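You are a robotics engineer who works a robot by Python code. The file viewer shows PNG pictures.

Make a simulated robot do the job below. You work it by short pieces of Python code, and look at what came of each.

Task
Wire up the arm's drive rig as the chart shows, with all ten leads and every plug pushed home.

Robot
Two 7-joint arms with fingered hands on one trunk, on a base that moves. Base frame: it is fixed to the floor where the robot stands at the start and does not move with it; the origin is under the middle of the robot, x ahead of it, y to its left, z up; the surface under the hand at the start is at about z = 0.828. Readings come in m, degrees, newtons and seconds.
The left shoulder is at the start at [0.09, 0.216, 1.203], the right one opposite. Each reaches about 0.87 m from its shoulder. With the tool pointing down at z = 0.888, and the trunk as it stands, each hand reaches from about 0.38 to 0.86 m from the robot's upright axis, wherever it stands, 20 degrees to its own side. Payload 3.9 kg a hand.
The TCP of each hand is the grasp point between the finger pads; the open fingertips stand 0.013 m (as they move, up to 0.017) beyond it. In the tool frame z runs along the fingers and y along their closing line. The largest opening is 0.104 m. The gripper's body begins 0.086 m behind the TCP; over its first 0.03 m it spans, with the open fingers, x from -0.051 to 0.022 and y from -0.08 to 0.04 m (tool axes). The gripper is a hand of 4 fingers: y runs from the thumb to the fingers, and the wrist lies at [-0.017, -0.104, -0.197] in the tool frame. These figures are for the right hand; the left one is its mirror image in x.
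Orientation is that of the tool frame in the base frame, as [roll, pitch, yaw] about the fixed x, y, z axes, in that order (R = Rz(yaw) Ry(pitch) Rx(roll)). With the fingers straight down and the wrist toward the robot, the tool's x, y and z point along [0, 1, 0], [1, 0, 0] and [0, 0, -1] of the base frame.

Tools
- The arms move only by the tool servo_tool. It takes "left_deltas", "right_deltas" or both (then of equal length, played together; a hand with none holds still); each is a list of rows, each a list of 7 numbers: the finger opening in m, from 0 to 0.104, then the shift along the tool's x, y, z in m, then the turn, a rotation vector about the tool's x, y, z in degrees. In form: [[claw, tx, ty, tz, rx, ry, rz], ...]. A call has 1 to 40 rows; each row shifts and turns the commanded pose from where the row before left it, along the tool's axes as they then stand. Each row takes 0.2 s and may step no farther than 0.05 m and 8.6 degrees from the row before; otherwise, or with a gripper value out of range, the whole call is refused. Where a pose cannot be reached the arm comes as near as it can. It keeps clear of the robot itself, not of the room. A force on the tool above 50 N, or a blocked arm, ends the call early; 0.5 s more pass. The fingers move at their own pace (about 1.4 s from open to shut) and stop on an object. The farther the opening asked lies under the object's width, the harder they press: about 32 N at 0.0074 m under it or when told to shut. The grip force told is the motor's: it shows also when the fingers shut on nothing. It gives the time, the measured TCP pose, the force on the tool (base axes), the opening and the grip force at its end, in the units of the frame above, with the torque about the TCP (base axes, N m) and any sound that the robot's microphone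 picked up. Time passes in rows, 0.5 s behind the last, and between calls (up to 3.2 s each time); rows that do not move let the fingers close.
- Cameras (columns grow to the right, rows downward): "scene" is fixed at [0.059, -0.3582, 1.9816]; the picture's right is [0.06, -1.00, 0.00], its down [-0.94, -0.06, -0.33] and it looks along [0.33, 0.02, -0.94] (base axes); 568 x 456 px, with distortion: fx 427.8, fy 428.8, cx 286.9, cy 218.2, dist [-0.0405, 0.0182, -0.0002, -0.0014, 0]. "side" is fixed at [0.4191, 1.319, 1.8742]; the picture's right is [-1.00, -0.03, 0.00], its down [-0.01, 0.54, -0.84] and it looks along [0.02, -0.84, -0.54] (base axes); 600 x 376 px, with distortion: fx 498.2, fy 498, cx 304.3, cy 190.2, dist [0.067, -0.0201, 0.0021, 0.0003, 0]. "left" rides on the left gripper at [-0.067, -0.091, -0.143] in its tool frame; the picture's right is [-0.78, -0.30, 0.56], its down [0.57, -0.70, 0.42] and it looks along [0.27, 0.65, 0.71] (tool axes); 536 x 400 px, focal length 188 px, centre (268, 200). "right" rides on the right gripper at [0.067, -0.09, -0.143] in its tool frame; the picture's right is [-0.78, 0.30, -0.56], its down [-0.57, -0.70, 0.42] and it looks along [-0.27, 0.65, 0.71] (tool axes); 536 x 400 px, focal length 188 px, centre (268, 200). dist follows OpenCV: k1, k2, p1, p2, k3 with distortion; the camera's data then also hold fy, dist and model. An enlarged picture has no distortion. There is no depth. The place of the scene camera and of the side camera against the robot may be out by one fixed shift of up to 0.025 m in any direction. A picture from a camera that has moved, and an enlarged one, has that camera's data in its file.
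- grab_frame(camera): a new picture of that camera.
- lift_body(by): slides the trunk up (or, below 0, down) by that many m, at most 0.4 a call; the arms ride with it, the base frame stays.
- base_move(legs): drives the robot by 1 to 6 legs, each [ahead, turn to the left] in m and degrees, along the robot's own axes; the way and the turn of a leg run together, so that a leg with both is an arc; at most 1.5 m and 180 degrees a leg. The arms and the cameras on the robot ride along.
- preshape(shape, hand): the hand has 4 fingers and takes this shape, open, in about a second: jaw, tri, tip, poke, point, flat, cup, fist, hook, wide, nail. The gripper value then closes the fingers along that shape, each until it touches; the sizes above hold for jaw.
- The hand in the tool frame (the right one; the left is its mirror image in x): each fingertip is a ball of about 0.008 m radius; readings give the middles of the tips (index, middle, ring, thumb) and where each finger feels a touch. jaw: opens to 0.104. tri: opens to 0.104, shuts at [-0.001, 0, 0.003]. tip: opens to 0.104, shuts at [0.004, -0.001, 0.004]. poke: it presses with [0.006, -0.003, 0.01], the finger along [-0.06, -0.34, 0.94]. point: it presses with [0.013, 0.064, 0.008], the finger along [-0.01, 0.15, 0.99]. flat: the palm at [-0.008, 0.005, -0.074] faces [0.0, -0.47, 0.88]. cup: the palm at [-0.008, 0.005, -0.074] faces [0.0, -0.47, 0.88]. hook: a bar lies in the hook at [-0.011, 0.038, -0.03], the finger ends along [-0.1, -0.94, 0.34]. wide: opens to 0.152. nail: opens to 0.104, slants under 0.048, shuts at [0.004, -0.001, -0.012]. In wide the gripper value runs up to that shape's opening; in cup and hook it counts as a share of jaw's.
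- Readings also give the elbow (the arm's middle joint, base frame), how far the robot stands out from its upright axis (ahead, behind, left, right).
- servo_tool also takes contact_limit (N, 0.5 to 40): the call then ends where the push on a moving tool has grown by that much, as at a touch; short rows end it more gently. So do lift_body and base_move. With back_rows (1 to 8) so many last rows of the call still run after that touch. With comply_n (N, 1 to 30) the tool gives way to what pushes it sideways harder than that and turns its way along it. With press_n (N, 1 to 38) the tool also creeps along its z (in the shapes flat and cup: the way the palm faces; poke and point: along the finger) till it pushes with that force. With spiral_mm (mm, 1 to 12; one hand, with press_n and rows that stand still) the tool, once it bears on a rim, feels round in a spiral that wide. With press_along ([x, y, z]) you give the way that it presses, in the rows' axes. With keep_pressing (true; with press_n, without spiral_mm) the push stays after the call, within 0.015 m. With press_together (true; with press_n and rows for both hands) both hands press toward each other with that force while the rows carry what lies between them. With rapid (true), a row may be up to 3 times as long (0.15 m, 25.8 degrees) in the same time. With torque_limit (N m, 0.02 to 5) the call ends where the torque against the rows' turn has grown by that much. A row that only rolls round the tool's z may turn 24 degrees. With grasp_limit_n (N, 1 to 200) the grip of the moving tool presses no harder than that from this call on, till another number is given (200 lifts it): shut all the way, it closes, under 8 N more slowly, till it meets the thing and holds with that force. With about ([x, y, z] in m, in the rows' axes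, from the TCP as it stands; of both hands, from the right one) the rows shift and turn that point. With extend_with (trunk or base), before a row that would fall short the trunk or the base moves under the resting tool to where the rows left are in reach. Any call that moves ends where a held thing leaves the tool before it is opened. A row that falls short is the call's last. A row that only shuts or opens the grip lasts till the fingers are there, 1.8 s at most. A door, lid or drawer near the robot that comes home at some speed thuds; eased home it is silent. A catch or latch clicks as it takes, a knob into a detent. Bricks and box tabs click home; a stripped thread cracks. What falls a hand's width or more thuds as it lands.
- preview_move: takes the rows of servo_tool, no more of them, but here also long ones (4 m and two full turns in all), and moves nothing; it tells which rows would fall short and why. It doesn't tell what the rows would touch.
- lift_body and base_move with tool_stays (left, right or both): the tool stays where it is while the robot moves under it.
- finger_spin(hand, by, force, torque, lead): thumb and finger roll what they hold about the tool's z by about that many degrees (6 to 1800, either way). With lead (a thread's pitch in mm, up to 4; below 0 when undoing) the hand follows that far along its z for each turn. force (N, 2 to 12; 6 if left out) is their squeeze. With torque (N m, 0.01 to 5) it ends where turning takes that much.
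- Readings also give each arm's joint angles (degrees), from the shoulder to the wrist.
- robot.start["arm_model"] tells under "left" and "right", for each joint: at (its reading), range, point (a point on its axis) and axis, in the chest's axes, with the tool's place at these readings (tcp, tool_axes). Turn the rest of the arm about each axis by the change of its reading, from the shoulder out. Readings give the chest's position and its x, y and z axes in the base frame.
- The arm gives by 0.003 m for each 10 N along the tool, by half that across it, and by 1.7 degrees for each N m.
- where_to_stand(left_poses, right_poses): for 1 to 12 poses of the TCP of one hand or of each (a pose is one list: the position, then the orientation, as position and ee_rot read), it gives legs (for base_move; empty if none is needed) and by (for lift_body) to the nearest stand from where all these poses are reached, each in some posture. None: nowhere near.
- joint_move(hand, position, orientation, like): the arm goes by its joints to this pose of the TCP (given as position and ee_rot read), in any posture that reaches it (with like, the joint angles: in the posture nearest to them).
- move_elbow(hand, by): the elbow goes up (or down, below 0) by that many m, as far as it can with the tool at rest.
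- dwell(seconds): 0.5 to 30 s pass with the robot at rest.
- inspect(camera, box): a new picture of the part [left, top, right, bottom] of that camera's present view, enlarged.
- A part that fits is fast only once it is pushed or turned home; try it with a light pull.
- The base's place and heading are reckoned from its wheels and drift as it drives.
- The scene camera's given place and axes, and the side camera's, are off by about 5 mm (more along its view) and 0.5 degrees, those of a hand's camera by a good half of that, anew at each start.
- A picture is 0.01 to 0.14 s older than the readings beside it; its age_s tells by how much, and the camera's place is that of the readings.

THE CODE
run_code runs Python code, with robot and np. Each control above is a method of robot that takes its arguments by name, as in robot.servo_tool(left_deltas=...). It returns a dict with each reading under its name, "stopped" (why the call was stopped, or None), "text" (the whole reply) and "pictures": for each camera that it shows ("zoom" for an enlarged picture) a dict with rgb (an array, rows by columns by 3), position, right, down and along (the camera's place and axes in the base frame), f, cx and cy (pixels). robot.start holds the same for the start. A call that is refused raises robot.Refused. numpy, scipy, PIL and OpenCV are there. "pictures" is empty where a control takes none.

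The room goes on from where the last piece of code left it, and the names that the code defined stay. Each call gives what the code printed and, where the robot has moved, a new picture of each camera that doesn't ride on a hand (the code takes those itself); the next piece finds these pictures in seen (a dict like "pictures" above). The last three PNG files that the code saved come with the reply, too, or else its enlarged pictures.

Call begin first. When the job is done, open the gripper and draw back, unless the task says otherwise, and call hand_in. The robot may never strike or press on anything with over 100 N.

Request:
begin()

```text
The code runs in /workdir/runs/start0.
t: 0.0
left_position: [0.6046, -0.0468, 1.1192]
left_ee_rot: [180.0, 0.0, 90.0]
left_ft_force: [0.3, 0.6, -0.1]
left_torque: [0.04, -0.01, 0.01]
left_grip_width: 0.1038
left_grasp_force: 0.0
left_shape: jaw
left_fingertips: [[-0.0126, 0.0592, 0.0031], [0.0112, 0.0605, 0.004], [0.0345, 0.0603, 0.0007], [-0.0013, -0.0595, 0.0011]]
left_joint angles: [95.9, 38.7, -64.4, 79.9, -113.0, 85.1, -119.4]
left_elbow: [0.3683, 0.2822, 1.2637]
right_position: [0.3614, -0.4003, 1.0562]
right_ee_rot: [-180.0, 0.0, 90.0]
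right_ft_force: [0.2, 0.0, 0.1]
right_torque: [-0.02, -0.03, 0.01]
right_grip_width: 0.1036
right_grasp_force: 0.0
right_shape: jaw
right_fingertips: [[0.0118, 0.0597, 0.0025], [-0.0111, 0.0599, 0.0039], [-0.0349, 0.0596, -0.0001], [0.0005, -0.0605, 0.0007]]
right_joint angles: [-2.0, 35.8, 53.8, 130.7, -121.4, 114.2, 172.5]
right_elbow: [0.0811, -0.4085, 0.9615]
trunk travel left (down, up): [-0.634, 0.306]
robot x, y, heading: [0.0001, 0.0009, -0.2]
stands out: [0.682, 0.235, 0.351, 0.519]
chest position: [0.0013, 0.0003, 1.1825]
chest axes: [[1.0, 0.0, -0.0002], [0.0, 1.0, 0.0001], [0.0002, -0.0001, 1.0]]
at 0 s; pictures: scene, side
```

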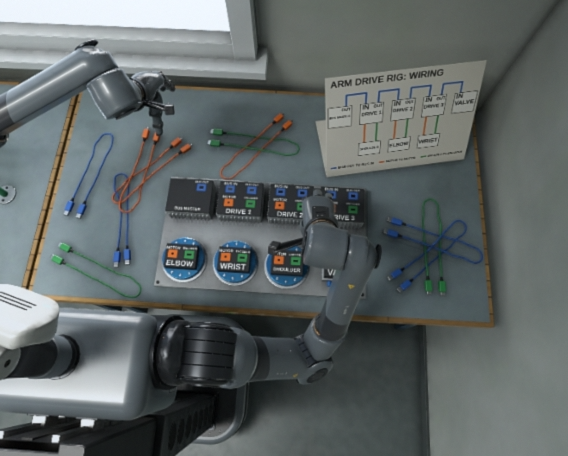

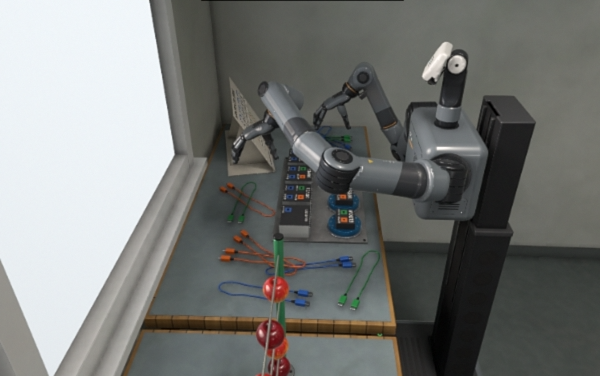

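```python
from PIL import Image
import time
def save(pic,name,scale=1):
    im=Image.fromarray(np.asarray(pic['rgb']).astype(np.uint8))
    if scale!=1: im=im.resize((int(im.width*scale),int(im.height*scale)),Image.LANCZOS)
    im.save(name)
r=robot.inspect(camera='scene',box=[310,50,500,190]); print(r['text']); save(r['pictures']['zoom'],'a.png'); print({k:(v if k!='rgb' else v.shape) for k,v in r['pictures']['zoom'].items()})
r=robot.inspect(camera='scene',box=[145,165,385,305]); save(r['pictures']['zoom'],'b.png')
r=robot.inspect(camera='scene',box=[40,100,220,310]); save(r['pictures']['zoom'],'c.png')
print(robot.start.keys())
print(robot.start['arm_model'])
```

```text
2.94 times; it has an f, cx and cy of its own
{'position': array([ 0.059 , -0.3582,  1.9816]), 'right': array([ 0.062 , -0.9981,  0.    ]), 'down': array([-0.9424, -0.0585, -0.3292]), 'along': array([ 0.3286,  0.0204, -0.9443]), 'f': 1256.1, 'cx': -67.9, 'cy': 517.8, 'age_s': 0.075, 'rgb': (453, 568, 3)}
dict_keys(['stopped', 'text', 't', 'left_position', 'left_ee_rot', 'left_ft_force', 'left_torque', 'left_grip_width', 'left_grasp_force', 'left_shape', 'left_fingertips', 'left_joint angles', 'left_elbow', 'right_position', 'right_ee_rot', 'right_ft_force', 'right_torque', 'right_grip_width', 'right_grasp_force', 'right_shape', 'right_fingertips', 'right_joint angles', 'right_elbow', 'trunk travel left (down, up)', 'robot x, y, heading', 'stands out', 'chest position', 'chest axes', 'pictures', 'arm_model'])
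{'left': {'at': [95.88, 38.69, -64.41, 79.94, -112.99, 85.13, -119.4], 'range': [[-66.0, 170.0], [-23.0, 147.0], [-147.0, 147.0], [2.0, 144.0], [-164.0, 164.0], [-115.0, 115.0], [-172.0, 172.0]], 'point': [[0.0698, 0.1537, 0.0001], [0.0902, 0.2165, 0.0217], [0.1705, 0.2444, 0.039], [0.3663, 0.2817, 0.0852], [0.4402, 0.2013, 0.1147], [0.4998, -0.0301, 0.135], [0.5329, -0.0301, 0.0911]], 'axis': [[0.0, -0.9554, -0.2954], [-0.1025, -0.2938, 0.9503], [-0.9255, -0.322, -0.1994], [0.25, -0.1237, -0.9603], [-0.4418, 0.868, -0.2268], [0.6956, 0.4911, 0.5244], [-0.602, 0.0, 0.7985]], 'slides': [False, False, False, False, False, False, False], 'tcp': [0.6043, -0.0469, -0.0615], 'tool_axes': [[-0.0001, 1.0, -0.0001], [1.0, 0.0001, 0.0003], [0.0003, -0.0001, -1.0]]}, 'right': {'at': [-2.01, 35.8, 53.84, 130.73, -121.38, 114.22, 172.46], 'range': [[-66.0, 170.0], [-23.0, 147.0], [-147.0, 147.0], [2.0, 144.0], [-164.0, 164.0], [-115.0, 115.0], [-172.0, 172.0]], 'point': [[0.0698, -0.1534, 0.0001], [0.0691, -0.2229, 0.0001], [0.0662, -0.2736, -0.0702], [0.0774, -0.4117, -0.2207], [0.1401, -0.4508, -0.1352], [0.2567, -0.4174, 0.0717], [0.2898, -0.4174, 0.0278]], 'axis': [[0.0, -0.9553, 0.2956], [-0.9994, 0.0104, 0.0333], [-0.0331, -0.5849, -0.8104], [-0.8004, -0.4701, 0.372], [0.4752, -0.1192, 0.8717], [0.1047, 0.9914, 0.0785], [0.6018, -0.0003, -0.7987]], 'slides': [False, False, False, False, False, False, False], 'tcp': [0.3611, -0.4007, -0.1248], 'tool_axes': [[-0.0001, 1.0, -0.0005], [1.0, 0.0001, 0.0], [0.0, -0.0005, -1.0]]}}
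at 0 s; pictures: a.png, b.png, c.png
```

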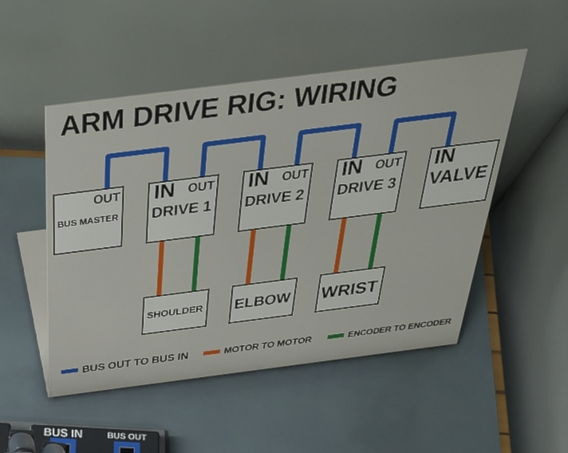

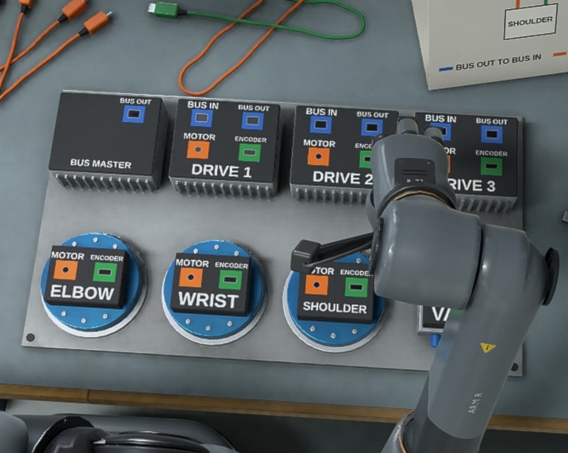

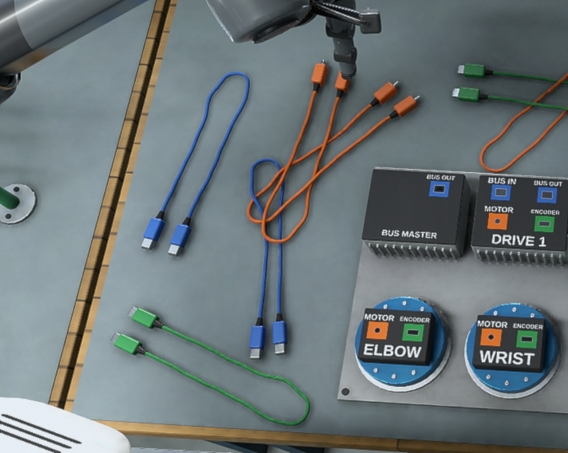

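```python
r=robot.inspect(camera='scene',box=[370,180,500,310]); save(r['pictures']['zoom'],'a.png',1.5)
r=robot.grab_frame(camera='left'); print(r['text']); pl=r['pictures']['left']; save(pl,'b.png',2)
r=robot.grab_frame(camera='right'); pr=r['pictures']['right']; save(pr,'c.png',2)
print({k:(v if k!='rgb' else v.shape) for k,v in pl.items()})
print({k:(v if k!='rgb' else v.shape) for k,v in robot.start['pictures']['scene'].items()})
```

```text
taken
{'position': array([ 0.5132, -0.1147,  1.2611]), 'right': array([-0.2973, -0.7753, -0.5572]), 'down': array([-0.7007,  0.5736, -0.4243]), 'along': array([ 0.6486,  0.2643, -0.7137]), 'f': 188.4, 'cx': 268.0, 'cy': 200.0, 'age_s': 0.025, 'rgb': (400, 536, 3)}
{'position': array([ 0.059 , -0.3582,  1.9816]), 'right': array([ 0.062 , -0.9981,  0.    ]), 'down': array([-0.9424, -0.0585, -0.3292]), 'along': array([ 0.3286,  0.0204, -0.9443]), 'f': 427.8, 'cx': 286.9, 'cy': 218.2, 'fy': 428.8, 'dist': array([-0.0405,  0.0182, -0.0002, -0.0014,  0.    ]), 'model': 'radial', 'age_s': 0.075, 'rgb': (456, 568, 3)}
at 0 s; pictures: a.png, b.png, c.png
```

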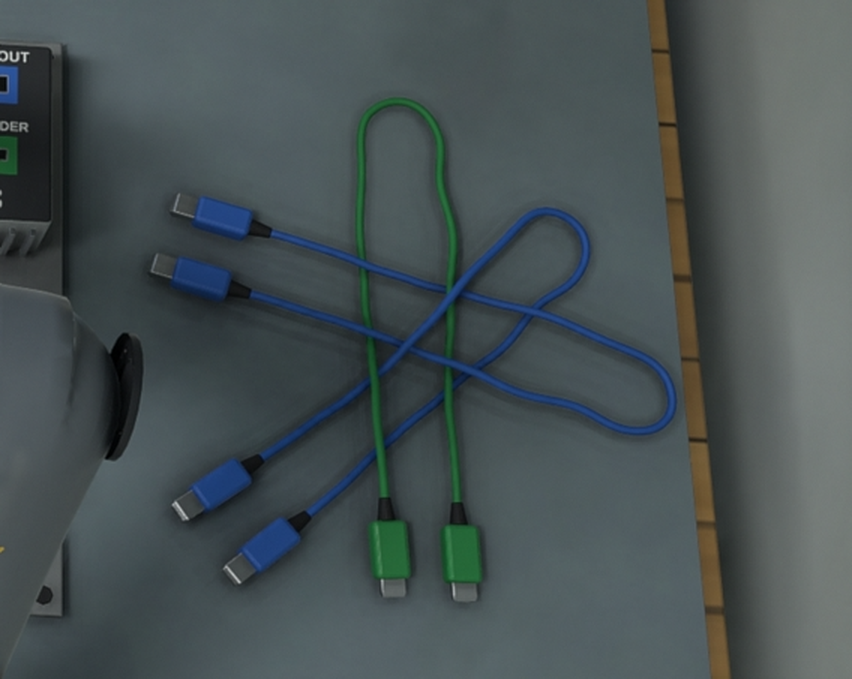

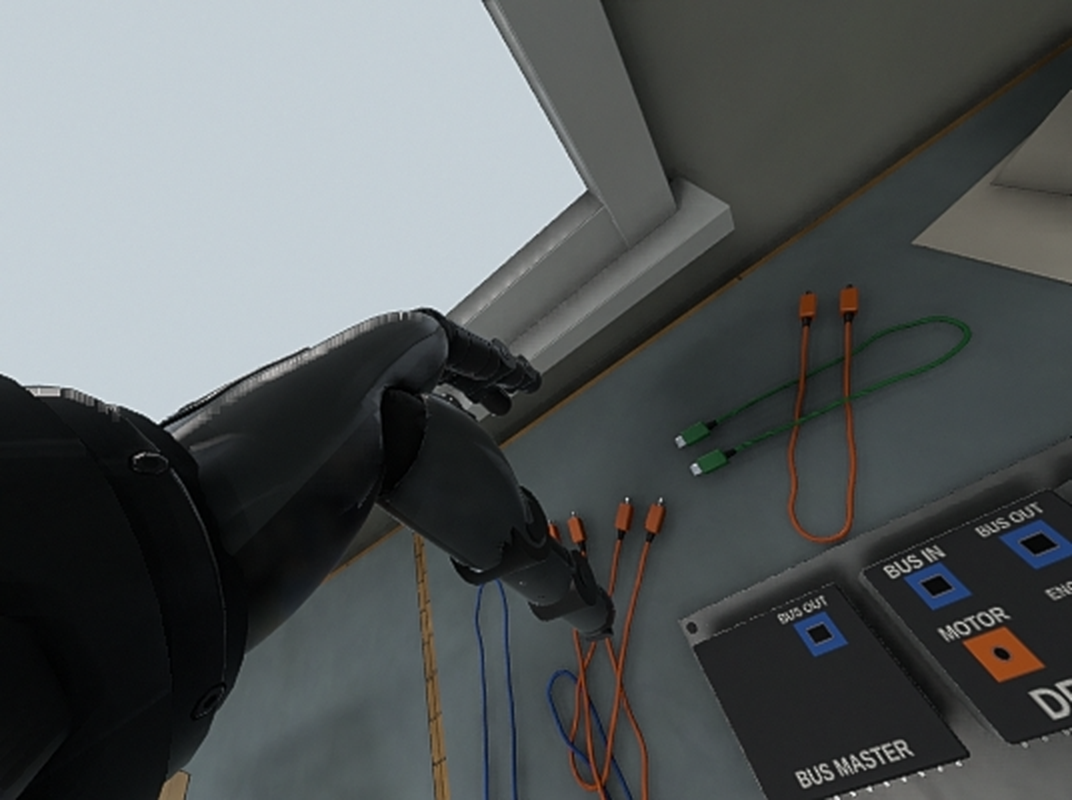

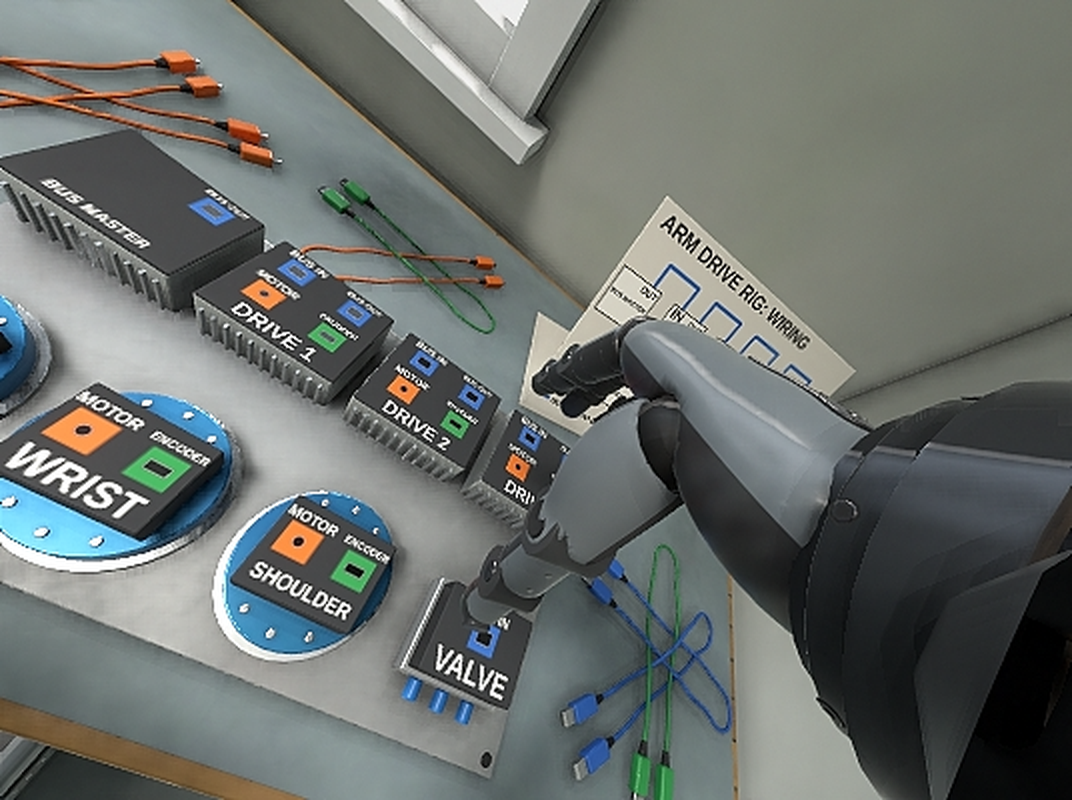

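```python
def zoom(cam,box,name=None,scale=1):
    r=robot.inspect(camera=cam,box=[int(round(b)) for b in box]); p=r['pictures']['zoom']
    if name: save(p,name,scale)
    return p
p=zoom('right',[270,335,350,400],'a.png',1.7)
p=zoom('right',[110,240,200,310],'b.png',1.7)
p=zoom('left',[440,250,536,345],'c.png',1.7)
print({k:(v if k!='rgb' else v.shape) for k,v in p.items()})
```

```text
{'position': array([ 0.5132, -0.1147,  1.2611]), 'right': array([-0.2973, -0.7753, -0.5572]), 'down': array([-0.7007,  0.5736, -0.4243]), 'along': array([ 0.6486,  0.2643, -0.7137]), 'f': 793.5, 'cx': -592.4, 'cy': -210.5, 'age_s': 0.025, 'rgb': (400, 536, 3)}
at 0 s; pictures: a.png, b.png, c.png
```

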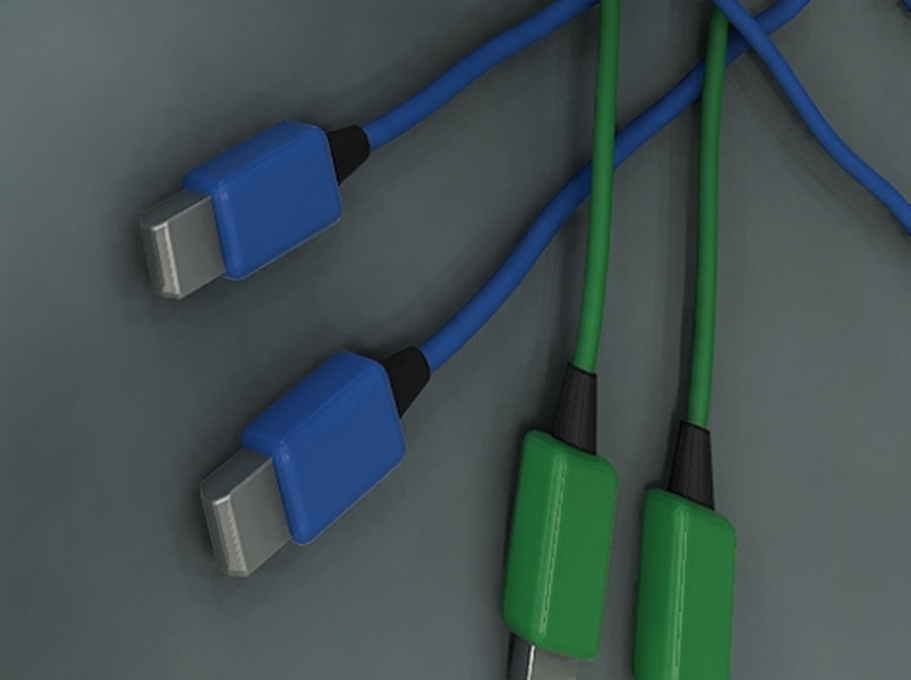

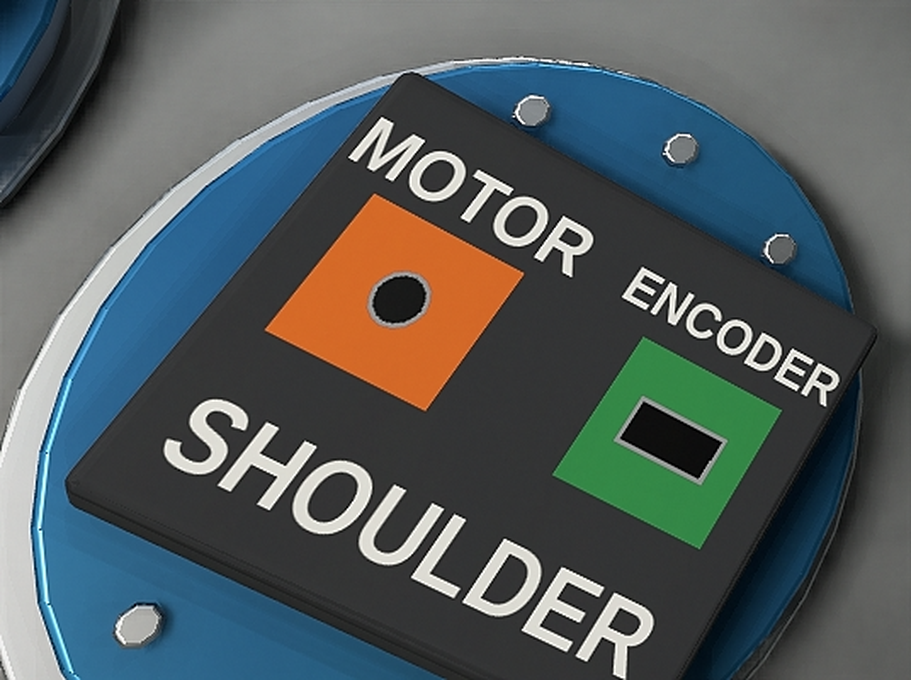

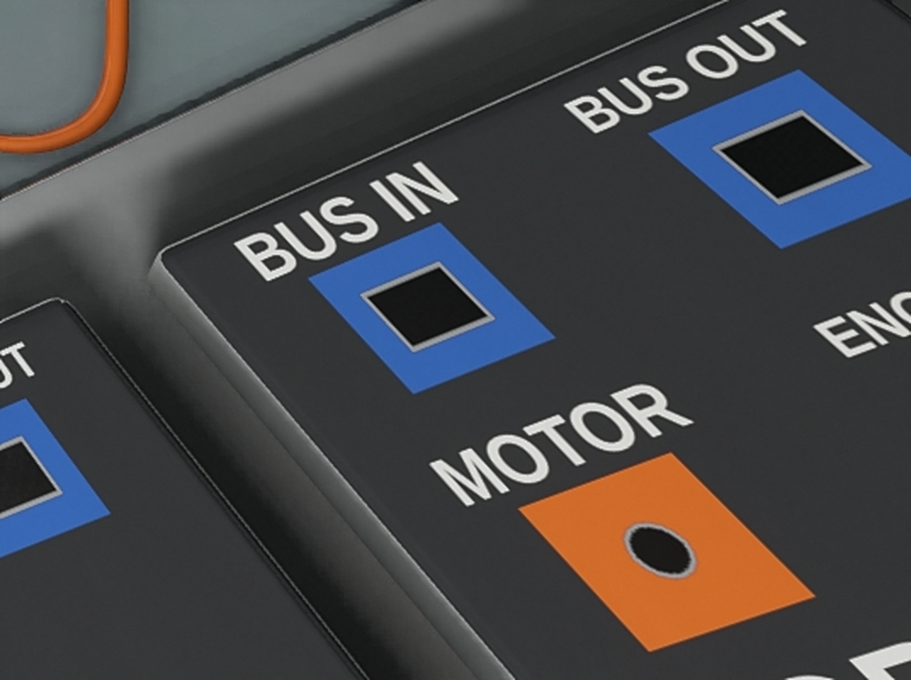

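```python
import cv2
from scipy.spatial.transform import Rotation as Rot
np.set_printoptions(precision=4,suppress=True,linewidth=160)
def camR(p): return np.array([p['right'],p['down'],p['along']]).T
def ray(p,u,v):
    f=p['f']; fy=p.get('fy',f)
    if 'dist' in p:
        K=np.array([[f,0,p['cx']],[0,fy,p['cy']],[0,0,1.]])
        x,y=cv2.undistortPoints(np.array([[[u,v]]],float),K,np.array(p['dist']))[0,0]
    else: x,y=(u-p['cx'])/f,(v-p['cy'])/fy
    d=camR(p)@np.array([x,y,1.]); return np.array(p['position']),d/np.linalg.norm(d)
def proj(p,X):
    X=np.atleast_2d(X); c=(X-np.array(p['position']))@camR(p)
    f=p['f']; fy=p.get('fy',f)
    if 'dist' in p:
        K=np.array([[f,0,p['cx']],[0,fy,p['cy']],[0,0,1.]])
        return cv2.projectPoints(c.reshape(-1,1,3),np.zeros(3),np.zeros(3),K,np.array(p['dist']))[0].reshape(-1,2)
    return np.stack([c[:,0]/c[:,2]*f+p['cx'],c[:,1]/c[:,2]*fy+p['cy']],1)
def onz(p,u,v,z):
    o,d=ray(p,u,v); return o+d*(z-o[2])/d[2]
def tri(obs):
    A=np.zeros((3,3));b=np.zeros(3);rs=[]
    for p,u,v in obs:
        o,d=ray(p,u,v);M=np.eye(3)-np.outer(d,d);A+=M;b+=M@o;rs.append((o,M))
    X=np.linalg.solve(A,b); return X,[float(np.linalg.norm(M@(X-o))) for o,M in rs]
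sc=robot.start['pictures']['scene']; sd=robot.start['pictures']['side']
print('master out',tri([(sc,201.5,187),(pl,819/2,634/2),(pr,211/2,210/2)]))
print('d1 motor',tri([(sc,228.5,202),(pl,1003/2,654/2),(pr,263/2,293/2)]))
print('wrist motor',tri([(sc,225.5,256),(pr,83/2,430/2)]))
print('shoulder motor',tri([(sc,277,258),(pr,297/2,541/2)]))
print('orange plug',tri([(sc,288,124),(pl,849/2,300/2),(pr,494/2,282/2)]))
for n,(u,v) in dict(m_out=(201.5,187),d3_out=(353,195),elbow_m=(173,254),valve=(337,275)).items(): print(n,onz(sc,u,v,0.87))
for n,(u,v) in dict(tabFR=(495,325),tabFL=(25,298),tabBR=(470,100),tabBL=(80,85),plateFL=(154,286),plateFR=(367,298),chartL=(326,176),chartR=(465,161),chartB=(316,122)).items(): print(n,onz(sc,u,v,0.828))
```

```text
master out (array([ 0.5145, -0.1007,  0.8814]), [0.010645827945371921, 0.005348169881720366, 0.006964016631700703])
d1 motor (array([ 0.473 , -0.1809,  0.8855]), [0.010083395935584044, 0.0036270652967678673, 0.007502317991611054])
wrist motor (array([ 0.3351, -0.172 ,  0.833 ]), [0.0030532494567111416, 0.0030532494567111048])
shoulder motor (array([ 0.3   , -0.326 ,  1.0092]), [0.006057133776016514, 0.006057133776016447])
orange plug (array([ 0.7553, -0.3267,  0.8321]), [0.012599800043196616, 0.005546794554847104, 0.007614668173777193])
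m_out [ 0.5238 -0.0875  0.87  ]
d3_out [ 0.526  -0.5153  0.87  ]
elbow_m [ 0.3257 -0.0359  0.87  ]
valve [ 0.2962 -0.4758  0.87  ]
tabFR [ 0.1954 -0.9043  0.828 ]
tabFL [0.1881 0.3609 0.828 ]
tabBR [ 0.8951 -0.8932  0.828 ]
tabBL [0.8738 0.3632 0.828 ]
plateFL [0.2438 0.0148 0.828 ]
plateFR [ 0.2474 -0.5625  0.828 ]
chartL [ 0.5993 -0.4406  0.828 ]
chartR [ 0.676  -0.8594  0.828 ]
chartB [ 0.7811 -0.404   0.828 ]
at 0 s; pictures: none, as the robot has not moved
```

```python
S={'last':robot.start}
def upd(r):
    if 'left_position' in r or 'right_position' in r:
        d=dict(S['last']); d.update({k:v for k,v in r.items() if k not in('pictures',)}); S['last']=d
    return r
def pose(h):
    r=S['last']; return np.array(r[h+'_position'],float),Rot.from_euler('xyz',r[h+'_ee_rot'],degrees=True).as_matrix()
def eul(R): return Rot.from_matrix(R).as_euler('xyz',degrees=True)
r=upd(robot.preshape(shape='tip',hand='right')); print(r['text'])
r=upd(robot.preshape(shape='tip',hand='left')); print(r['text'])
r=upd(robot.servo_tool(right_deltas=[[0.018,0,0,0,0,0,0]]*2,left_deltas=[[0.018,0,0,0,0,0,0]]*2)); print(r['text']); print(r['pictures'].keys())
p=robot.grab_frame(camera='right')['pictures']['right']; save(p,'a.png',1.7)
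zoom('side',[210,50,400,180],'b.png',1.6)
```

```text
t: 0.9
left_position: [0.6046, -0.0468, 1.1192]
left_ee_rot: [180.0, 0.0, 90.0]
left_ft_force: [-0.2, -0.6, -0.5]
left_torque: [0.0, 0.02, 0.03]
left_grip_width: 0.1038
left_grasp_force: 0.1
left_shape: jaw
left_fingertips: [[-0.0126, 0.0592, 0.0031], [0.0112, 0.0605, 0.004], [0.0345, 0.0603, 0.0007], [-0.0013, -0.0595, 0.0011]]
left_joint angles: [95.9, 38.7, -64.4, 79.9, -113.0, 85.1, -119.4]
left_elbow: [0.3683, 0.2822, 1.2637]
right_position: [0.3613, -0.4003, 1.0563]
right_ee_rot: [-180.0, 0.0, 90.0]
right_ft_force: [0.9, 0.1, -0.8]
right_torque: [-0.02, 0.03, -0.01]
right_grip_width: 0.0982
right_grasp_force: 0.0
right_shape: tip
right_fingertips: [[0.0119, 0.0581, 0.0035], [-0.0112, -0.0029, -0.0413], [-0.0303, -0.0072, -0.0509], [0.0005, -0.0605, 0.0007]]
right_joint angles: [-2.0, 35.8, 53.9, 130.7, -121.4, 114.2, 172.5]
right_elbow: [0.0787, -0.4104, 0.9597]
trunk travel left (down, up): [-0.634, 0.306]
robot x, y, heading: [0.0001, 0.0009, -0.2]
stands out: [0.682, 0.235, 0.351, 0.519]
chest position: [0.0012, 0.0003, 1.1825]
chest axes: [[1.0, 0.0, -0.0001], [0.0, 1.0, 0.0001], [0.0001, -0.0001, 1.0]]
t: 1.8
left_position: [0.6046, -0.0467, 1.1192]
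left_ee_rot: [180.0, 0.0, 90.0]
left_ft_force: [-0.4, -0.1, 0.4]
left_torque: [0.01, 0.02, 0.0]
left_grip_width: 0.0984
left_grasp_force: 0.1
left_shape: tip
left_fingertips: [[-0.0122, 0.0581, 0.003], [0.0118, -0.0032, -0.0401], [0.0302, -0.0085, -0.0497], [-0.0013, -0.0595, 0.0011]]
left_joint angles: [95.9, 38.7, -64.4, 80.0, -113.0, 85.1, -119.4]
left_elbow: [0.3683, 0.2822, 1.2637]
right_position: [0.3614, -0.4003, 1.0563]
right_ee_rot: [-180.0, 0.0, 90.0]
right_ft_force: [0.0, -1.1, -0.4]
right_torque: [0.03, 0.01, 0.0]
right_grip_width: 0.0982
right_grasp_force: 0.0
right_shape: tip
right_fingertips: [[0.0119, 0.0581, 0.0035], [-0.0118, -0.0028, -0.0463], [-0.0303, -0.008, -0.0539], [0.0005, -0.0605, 0.0007]]
right_joint angles: [-2.0, 35.8, 53.8, 130.7, -121.4, 114.2, 172.5]
right_elbow: [0.0796, -0.4126, 0.964]
trunk travel left (down, up): [-0.634, 0.306]
robot x, y, heading: [0.0001, 0.0009, -0.2]
stands out: [0.672, 0.235, 0.351, 0.519]
chest position: [0.0012, 0.0002, 1.1825]
chest axes: [[1.0, 0.0, -0.0001], [0.0, 1.0, 0.0001], [0.0001, -0.0001, 1.0]]
t: 4.3
left_position: [0.6046, -0.0468, 1.1192]
left_ee_rot: [180.0, 0.0, 90.0]
left_ft_force: [0.4, -0.2, -0.3]
left_mean force: [-0.06, -0.06, 0.1]
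left_torque: [0.0, 0.01, 0.0]
left_grip_width: 0.0182
left_grasp_force: 0.1
left_shape: tip
left_fingertips: [[-0.0089, 0.0164, 0.0046], [0.0106, -0.0039, -0.0461], [0.0294, -0.0074, -0.0542], [0.0001, -0.0184, 0.0033]]
left_joint angles: [95.9, 38.7, -64.4, 79.9, -113.0, 85.1, -119.4]
left_elbow: [0.3683, 0.2822, 1.2637]
right_position: [0.3614, -0.4003, 1.0562]
right_ee_rot: [-180.0, 0.0, 90.0]
right_ft_force: [-1.0, -0.1, 0.4]
right_mean force: [-0.03, 0.01, 0.03]
right_torque: [-0.01, 0.03, -0.01]
right_grip_width: 0.0168
right_grasp_force: 0.0
right_shape: tip
right_fingertips: [[0.008, 0.0162, 0.0036], [-0.0118, -0.0028, -0.0463], [-0.0303, -0.008, -0.0539], [-0.0012, -0.0178, 0.0028]]
right_joint angles: [-2.0, 35.8, 53.8, 130.7, -121.4, 114.2, 172.5]
right_elbow: [0.0796, -0.4126, 0.964]
left joints allow a turn about the tool's z of: [40.0, -80.0]
right joints allow a turn about the tool's z of: [0.0, -150.0]
trunk travel left (down, up): [-0.634, 0.306]
robot x, y, heading: [0.0001, 0.0009, -0.2]
stands out: [0.649, 0.235, 0.351, 0.519]
chest position: [0.0013, 0.0002, 1.1825]
chest axes: [[1.0, 0.0, -0.0001], [0.0, 1.0, 0.0001], [0.0001, -0.0001, 1.0]]
dict_keys([])
at 4 s; pictures: scene, side, a.png, b.png
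```

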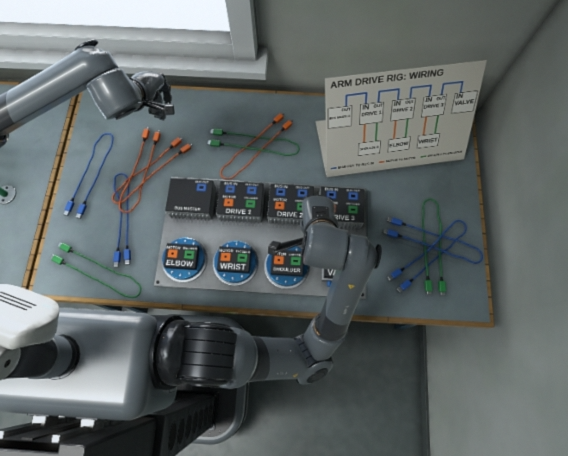

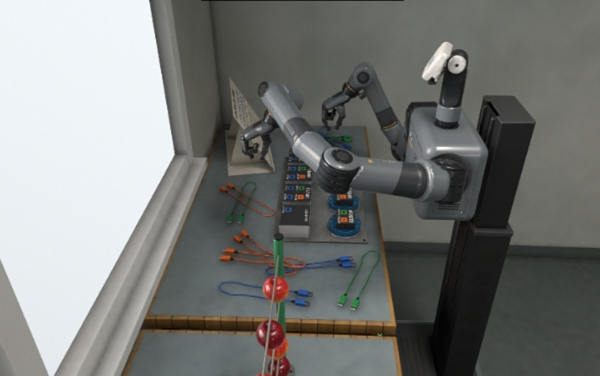

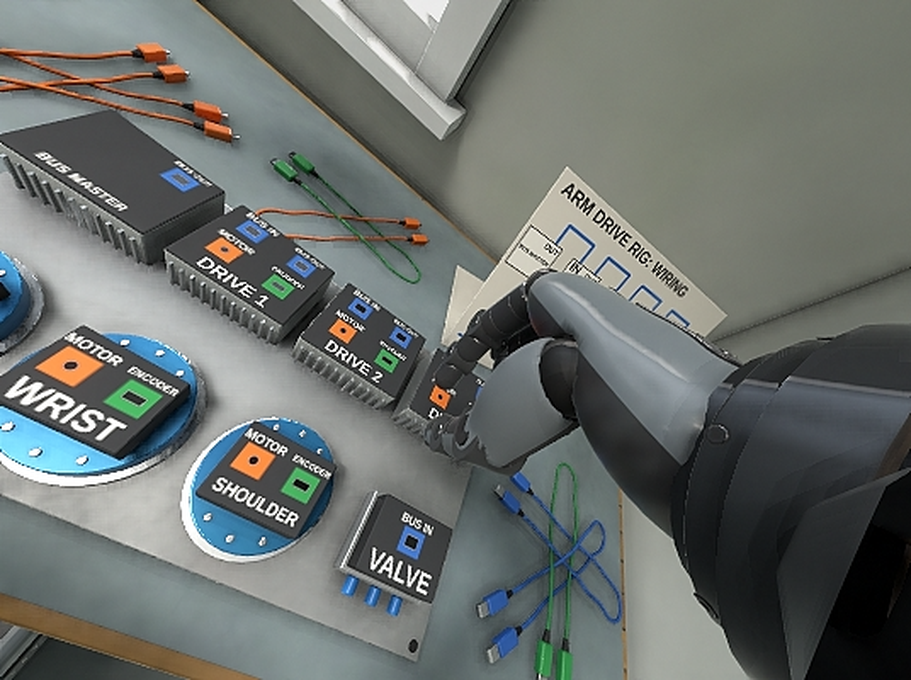

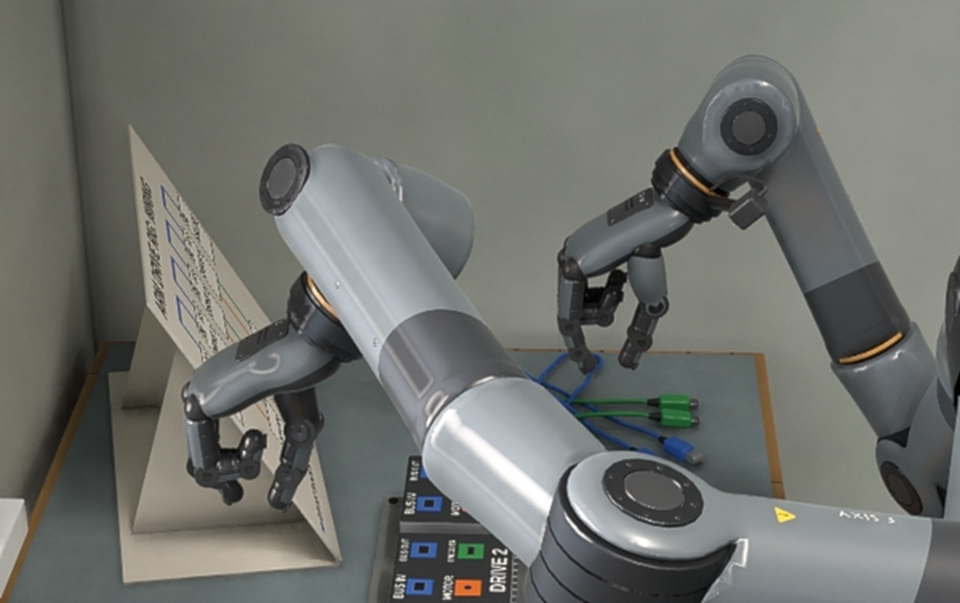

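```python
AM=robot.start['arm_model']
def _rot(a,t):
    K=np.array([[0,-a[2],a[1]],[a[2],0,-a[0]],[-a[1],a[0],0]]); return np.eye(3)+np.sin(t)*K+(1-np.cos(t))*K@K
MD={}
for h in AM:
    m=AM[h]; ax=np.array(m['axis']); ax/=np.linalg.norm(ax,axis=1)[:,None]
    MD[h]=dict(at=np.array(m['at']),rng=np.array(m['range']),pt=np.array(m['point']),ax=ax,tcp=np.array(m['tcp']),R=np.array(m['tool_axes']).T)
def fk(h,q,full=False):
    m=MD[h]; R=np.eye(3); t=np.zeros(3); P=[];A=[]
    for i in range(7):
        P.append(R@m['pt'][i]+t); A.append(R@m['ax'][i])
        Ri=_rot(m['ax'][i],np.radians(q[i]-m['at'][i])); ti=m['pt'][i]-Ri@m['pt'][i]
        t=R@ti+t; R=R@Ri
    p=R@m['tcp']+t; Rt=R@m['R']
    return (p,Rt,np.array(P),np.array(A)) if full else (p,Rt)
def chest():
    r=S['last']; return np.array(r['chest position']),np.array(r['chest axes']).T
def ik1(h,p,R,q0,iters=60,marg=3):
    m=MD[h]; q=np.array(q0,float); lo=m['rng'][:,0]+marg; hi=m['rng'][:,1]-marg; mid=(lo+hi)/2; hw=(hi-lo)/2
    for it in range(iters):
        pc,Rc,P,A=fk(h,q,True)
        e=np.r_[p-pc,0.3*Rot.from_matrix(R@Rc.T).as_rotvec()]
        J=np.vstack([np.cross(A,pc-P).T,0.3*A.T])
        Jp=J.T@np.linalg.inv(J@J.T+1e-4*np.eye(6))
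        g=-((q-mid)/hw)**5*0.25
        dq=Jp@e+((np.eye(7)-Jp@J)@g if it<iters-12 else 0)
        n=np.abs(dq).max()
        if n>0.35: dq*=0.35/n
        q=np.clip(q+np.degrees(dq),lo,hi)
    pc,Rc=fk(h,q); err=np.linalg.norm(np.r_[p-pc,0.3*Rot.from_matrix(R@Rc.T).as_rotvec()])
    return q,err
def margin(h,q): m=MD[h]; return float(np.minimum(q-m['rng'][:,0],m['rng'][:,1]-q).min())
rng_=np.random.default_rng(0)
def ik(h,p,R,n=8,ch=None,seeds=()):
    c,C=ch if ch is not None else chest(); pl_=C.T@(np.array(p)-c); Rl=C.T@R; out=[]
    for k in range(n+len(seeds)):
        q0=seeds[k] if k<len(seeds) else rng_.uniform(MD[h]['rng'][:,0],MD[h]['rng'][:,1])*0.8
        q,e=ik1(h,pl_,Rl,q0)
        if e<0.002 and not any(np.abs(q-o).max()<25 for o in out): out.append(q)
    return sorted(out,key=lambda q:-margin(h,q))
def Rtool(yaw,tilt):
    # yaw: heading of tool y in base (deg); tilt about tool y: + = index side down for right hand (z swings toward -x)
    y=np.array([np.cos(np.radians(yaw)),np.sin(np.radians(yaw)),0]); z=np.array([0,0,-1.]); x=np.cross(y,z)
    return np.array([x,y,z]).T@Rot.from_rotvec([0,-tilt,0],degrees=True).as_matrix()
print(Rtool(90,45))
t0=time.time()
for h,ys in(('right',[-0.1,-0.3,-0.5]),('left',[-0.05,-0.3,-0.5])):
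  for x in (0.33,0.5):
    for y in ys:
      s=''
      for yaw in (90,-90):
        for tilt in (45,-45):
            o=ik(h,[x,y,0.9],Rtool(yaw,tilt),n=6)
            s+=f' | yaw{yaw} t{tilt}: '+(f'{margin(h,o[0]):.0f}' if o else '--')
      print(h,x,y,s)
print(time.time()-t0)
```

```text
[[-0.7071  0.      0.7071]
 [ 0.      1.     -0.    ]
 [-0.7071  0.     -0.7071]]
right 0.33 -0.1  | yaw90 t45: -- | yaw90 t-45: 28 | yaw-90 t45: 13 | yaw-90 t-45: 20
right 0.33 -0.3  | yaw90 t45: 13 | yaw90 t-45: 25 | yaw-90 t45: 9 | yaw-90 t-45: --
right 0.33 -0.5  | yaw90 t45: 26 | yaw90 t-45: 5 | yaw-90 t45: 5 | yaw-90 t-45: --
right 0.5 -0.1  | yaw90 t45: 23 | yaw90 t-45: 24 | yaw-90 t45: -- | yaw-90 t-45: 26
right 0.5 -0.3  | yaw90 t45: 32 | yaw90 t-45: 4 | yaw-90 t45: 7 | yaw-90 t-45: 21
right 0.5 -0.5  | yaw90 t45: 48 | yaw90 t-45: -- | yaw-90 t45: 26 | yaw-90 t-45: 26
left 0.33 -0.05  | yaw90 t45: 13 | yaw90 t-45: 8 | yaw-90 t45: 42 | yaw-90 t-45: --
left 0.33 -0.3  | yaw90 t45: -- | yaw90 t-45: -- | yaw-90 t45: 20 | yaw-90 t-45: 20
left 0.33 -0.5  | yaw90 t45: -- | yaw90 t-45: -- | yaw-90 t45: -- | yaw-90 t-45: --
left 0.5 -0.05  | yaw90 t45: 24 | yaw90 t-45: -- | yaw-90 t45: 27 | yaw-90 t-45: 20
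left 0.5 -0.3  | yaw90 t45: -- | yaw90 t-45: -- | yaw-90 t45: -- | yaw-90 t-45: 23
left 0.5 -0.5  | yaw90 t45: -- | yaw90 t-45: -- | yaw-90 t45: -- | yaw-90 t-45: --
17.18963098526001
at 4 s; pictures: none, as the robot has not moved
```

```python
G={'left':0.018,'right':0.018}
def rows_to(p0,R0,p1,R1,g,step=0.03,ang=7.0,nmin=1):
    rv=Rot.from_matrix(R0.T@R1).as_rotvec(degrees=True)
    n=max(nmin,int(np.ceil(np.linalg.norm(p1-p0)/step)),int(np.ceil(np.linalg.norm(rv)/ang)))
    rows=[];R=R0.copy()
    for i in range(n):
        d=R.T@((p1-p0)/n); rows.append([float(g)]+[float(x) for x in d]+[float(x) for x in rv/n]); R=R@Rot.from_rotvec(rv/n,degrees=True).as_matrix()
    return rows
def brief(h,r=None):
    r=r or S['last']
    ex=[l for l in r.get('text','').split('\n') if not any(l.startswith(k) for k in('t:','left_','right_','trunk travel','robot x','stands out','chest','left joints allow','right joints allow'))]
    tt=[l for l in r.get('text','').split('\n') if l.startswith(h) and 'touch' in l]
    return f"{h} p={r[h+'_position']} rot={r[h+'_ee_rot']} F={r.get(h+'_mean force',r[h+'_ft_force'])} w={r[h+'_grip_width']} gf={r[h+'_grasp_force']} q={[int(x) for x in r[h+'_joint angles']]} stop={r['stopped']} {ex if ex else ''} {tt if tt else ''}"
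def servo(h,rows,**kw):
    r=None
    for i in range(0,len(rows),40):
        r=robot.servo_tool(**{h+'_deltas':rows[i:i+40]},**kw)
        for k in list(S['last']):
            if 'mean force' in k: del S['last'][k]
        upd(r); G[h]=rows[min(i+39,len(rows)-1)][0]
        if r['stopped']: break
    return r
def goto(h,p,R=None,g=None,step=0.03,ang=7.0,v=True,**kw):
    p0,R0=pose(h); R=R0 if R is None else R; g=G[h] if g is None else g
    r=servo(h,rows_to(p0,R0,np.array(p,float),R,g,step,ang),**kw)
    p1,R1=pose(h)
    if v: print(brief(h,r),'err mm',np.round((p1-p)*1000,1),'deg',round(float(np.degrees(Rot.from_matrix(R1@R.T).magnitude())),1))
    return r
def prev(h,p,R):
    p0,R0=pose(h); rows=rows_to(p0,R0,np.array(p,float),R,G[h],0.05,8.5)
    return robot.preview_move(**{h+'_deltas':rows[:40]})
def frame(cam,name=None,scale=1.7):
    p=robot.grab_frame(camera=cam)['pictures'][cam]
    if name: save(p,name,scale)
    return p
try:
    import numba; print('numba',numba.__version__)
except Exception as e: print(e)
import os,shutil; print(os.cpu_count(),shutil.which('gcc'))
r=upd(robot.lift_body(by=0.10)); print(brief('right')); print(S['last']['chest position'])
r=prev('right',[0.45,-0.42,1.06],Rtool(20,0)); print(r['text']); print(r.keys())
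goto('right',[0.45,-0.42,1.06],Rtool(20,0))
pr=frame('right','a.png')
```

```text
No module named 'numba'
2 None
right p=[0.3608, -0.3998, 1.1543] rot=[-180.0, 0.0, 90.0] F=[-0.03, 0.01, 0.03] w=0.0171 gf=0.2 q=[-1, 36, 53, 130, -121, 114, 172] stop=None  
[0.0004, -0.0003, 1.2782]
every row is in reach
right fingertips at the last pose, as now bent (base frame): [[0.463, -0.408, 1.058], [0.451, -0.432, 1.108], [0.454, -0.451, 1.116], [0.434, -0.428, 1.059]]
dict_keys(['stopped', 'text', 'every row is in reach', 'right fingertips at the last pose, as now bent (base frame)', 'pictures'])
right p=[0.4511, -0.4203, 1.0613] rot=[179.9, -0.2, 109.9] F=[-0.3, 0.5, 0.8] w=0.0171 gf=0.1 q=[-1, 36, 38, 108, -120, 95, 147] stop=None   err mm [ 1.1 -0.3  1.3] deg 0.2
at 8 s; pictures: scene, side, a.png
```

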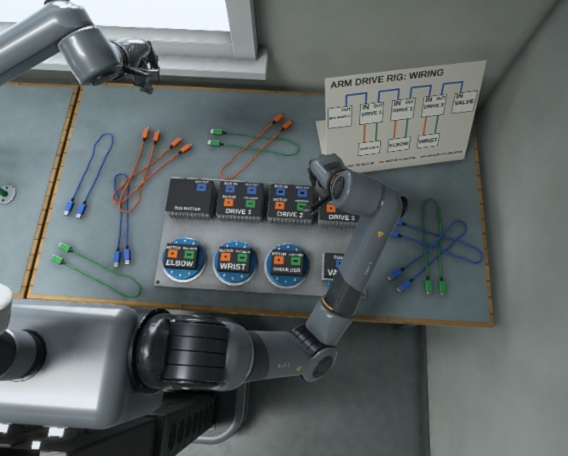

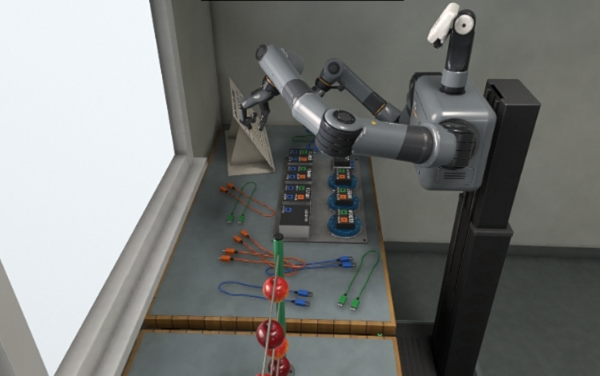

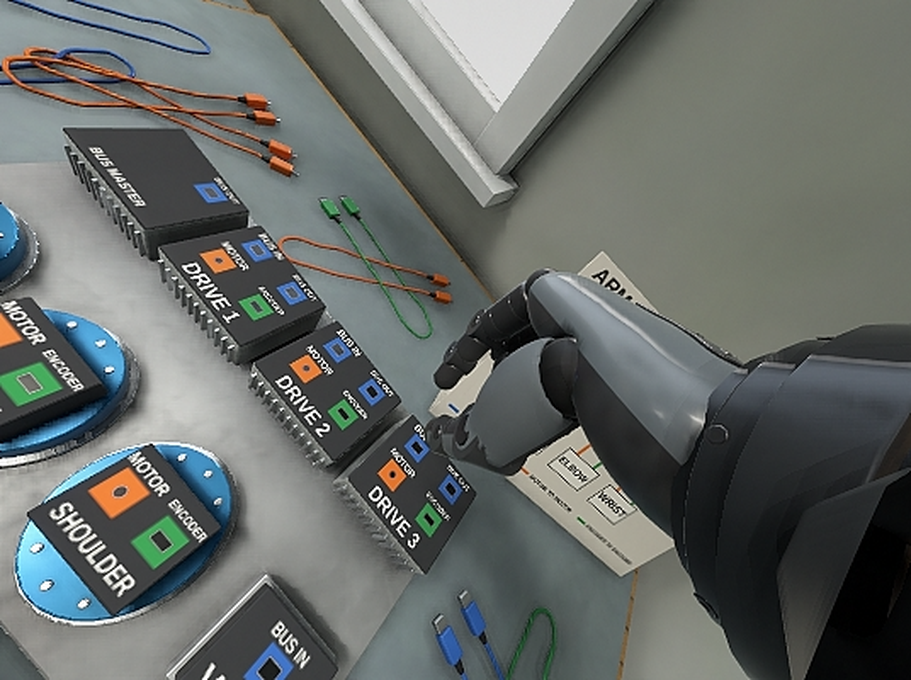

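```python
px={'M_out':(201.5,187),'D1_in':(230,188.5),'D1_out':(252,190),'D1_mot':(228.5,202),'D1_enc':(250.5,204),
'D2_in':(281,191),'D2_out':(303,192.5),'D2_mot':(279.5,205.5),'D2_enc':(301.5,207),
'D3_in':(331,194),'D3_out':(353,195.5),'D3_mot':(330.5,208),'D3_enc':(352.5,209.5),
'EL_mot':(173,254),'EL_enc':(189.5,255),'WR_mot':(225.5,256.5),'WR_enc':(242,257.5),'SH_mot':(278,259.5),'SH_enc':(295,260.5),'V_in':(339,264)}
SK={k:onz(sc,u,v,0.885)+np.array([0,-0.012,0]) for k,(u,v) in px.items()}
def colof(k): return 'o' if k.endswith('mot') else 'g' if k.endswith('enc') else 'b'
def cscore(rgb,c):
    a=rgb.astype(np.float32); R_,G_,B_=a[...,0],a[...,1],a[...,2]
    if c=='o': return R_-B_
    if c=='g': return G_-(R_+B_)/2
    return B_-R_
from PIL import ImageDraw
def overlay(p,pts,name,scale=1.7,lines=None):
    im=Image.fromarray(p['rgb']).resize((int(p['rgb'].shape[1]*scale),int(p['rgb'].shape[0]*scale)),Image.LANCZOS); d=ImageDraw.Draw(im)
    for k,X in pts.items():
        if (np.array(X)-p['position'])@p['along']<=0.01: continue
        u,v=(proj(p,X)[0]+0.5)*scale-0.5; d.line([u-4,v,u+4,v],fill=(255,255,0)); d.line([u,v-4,u,v+4],fill=(255,255,0)); d.text((u+4,v+2),str(k),fill=(255,255,0))
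    for A,B in lines or []:
        uv=(proj(p,np.array([A,B]))+0.5)*scale-0.5; d.line([tuple(uv[0]),tuple(uv[1])],fill=(255,0,255))
    if name: im.save(name)
    return im
overlay(pr,SK,'a.png'); 
pl=frame('left'); overlay(pl,SK,'b.png')
```

```text
at 8 s; pictures: a.png, b.png
```

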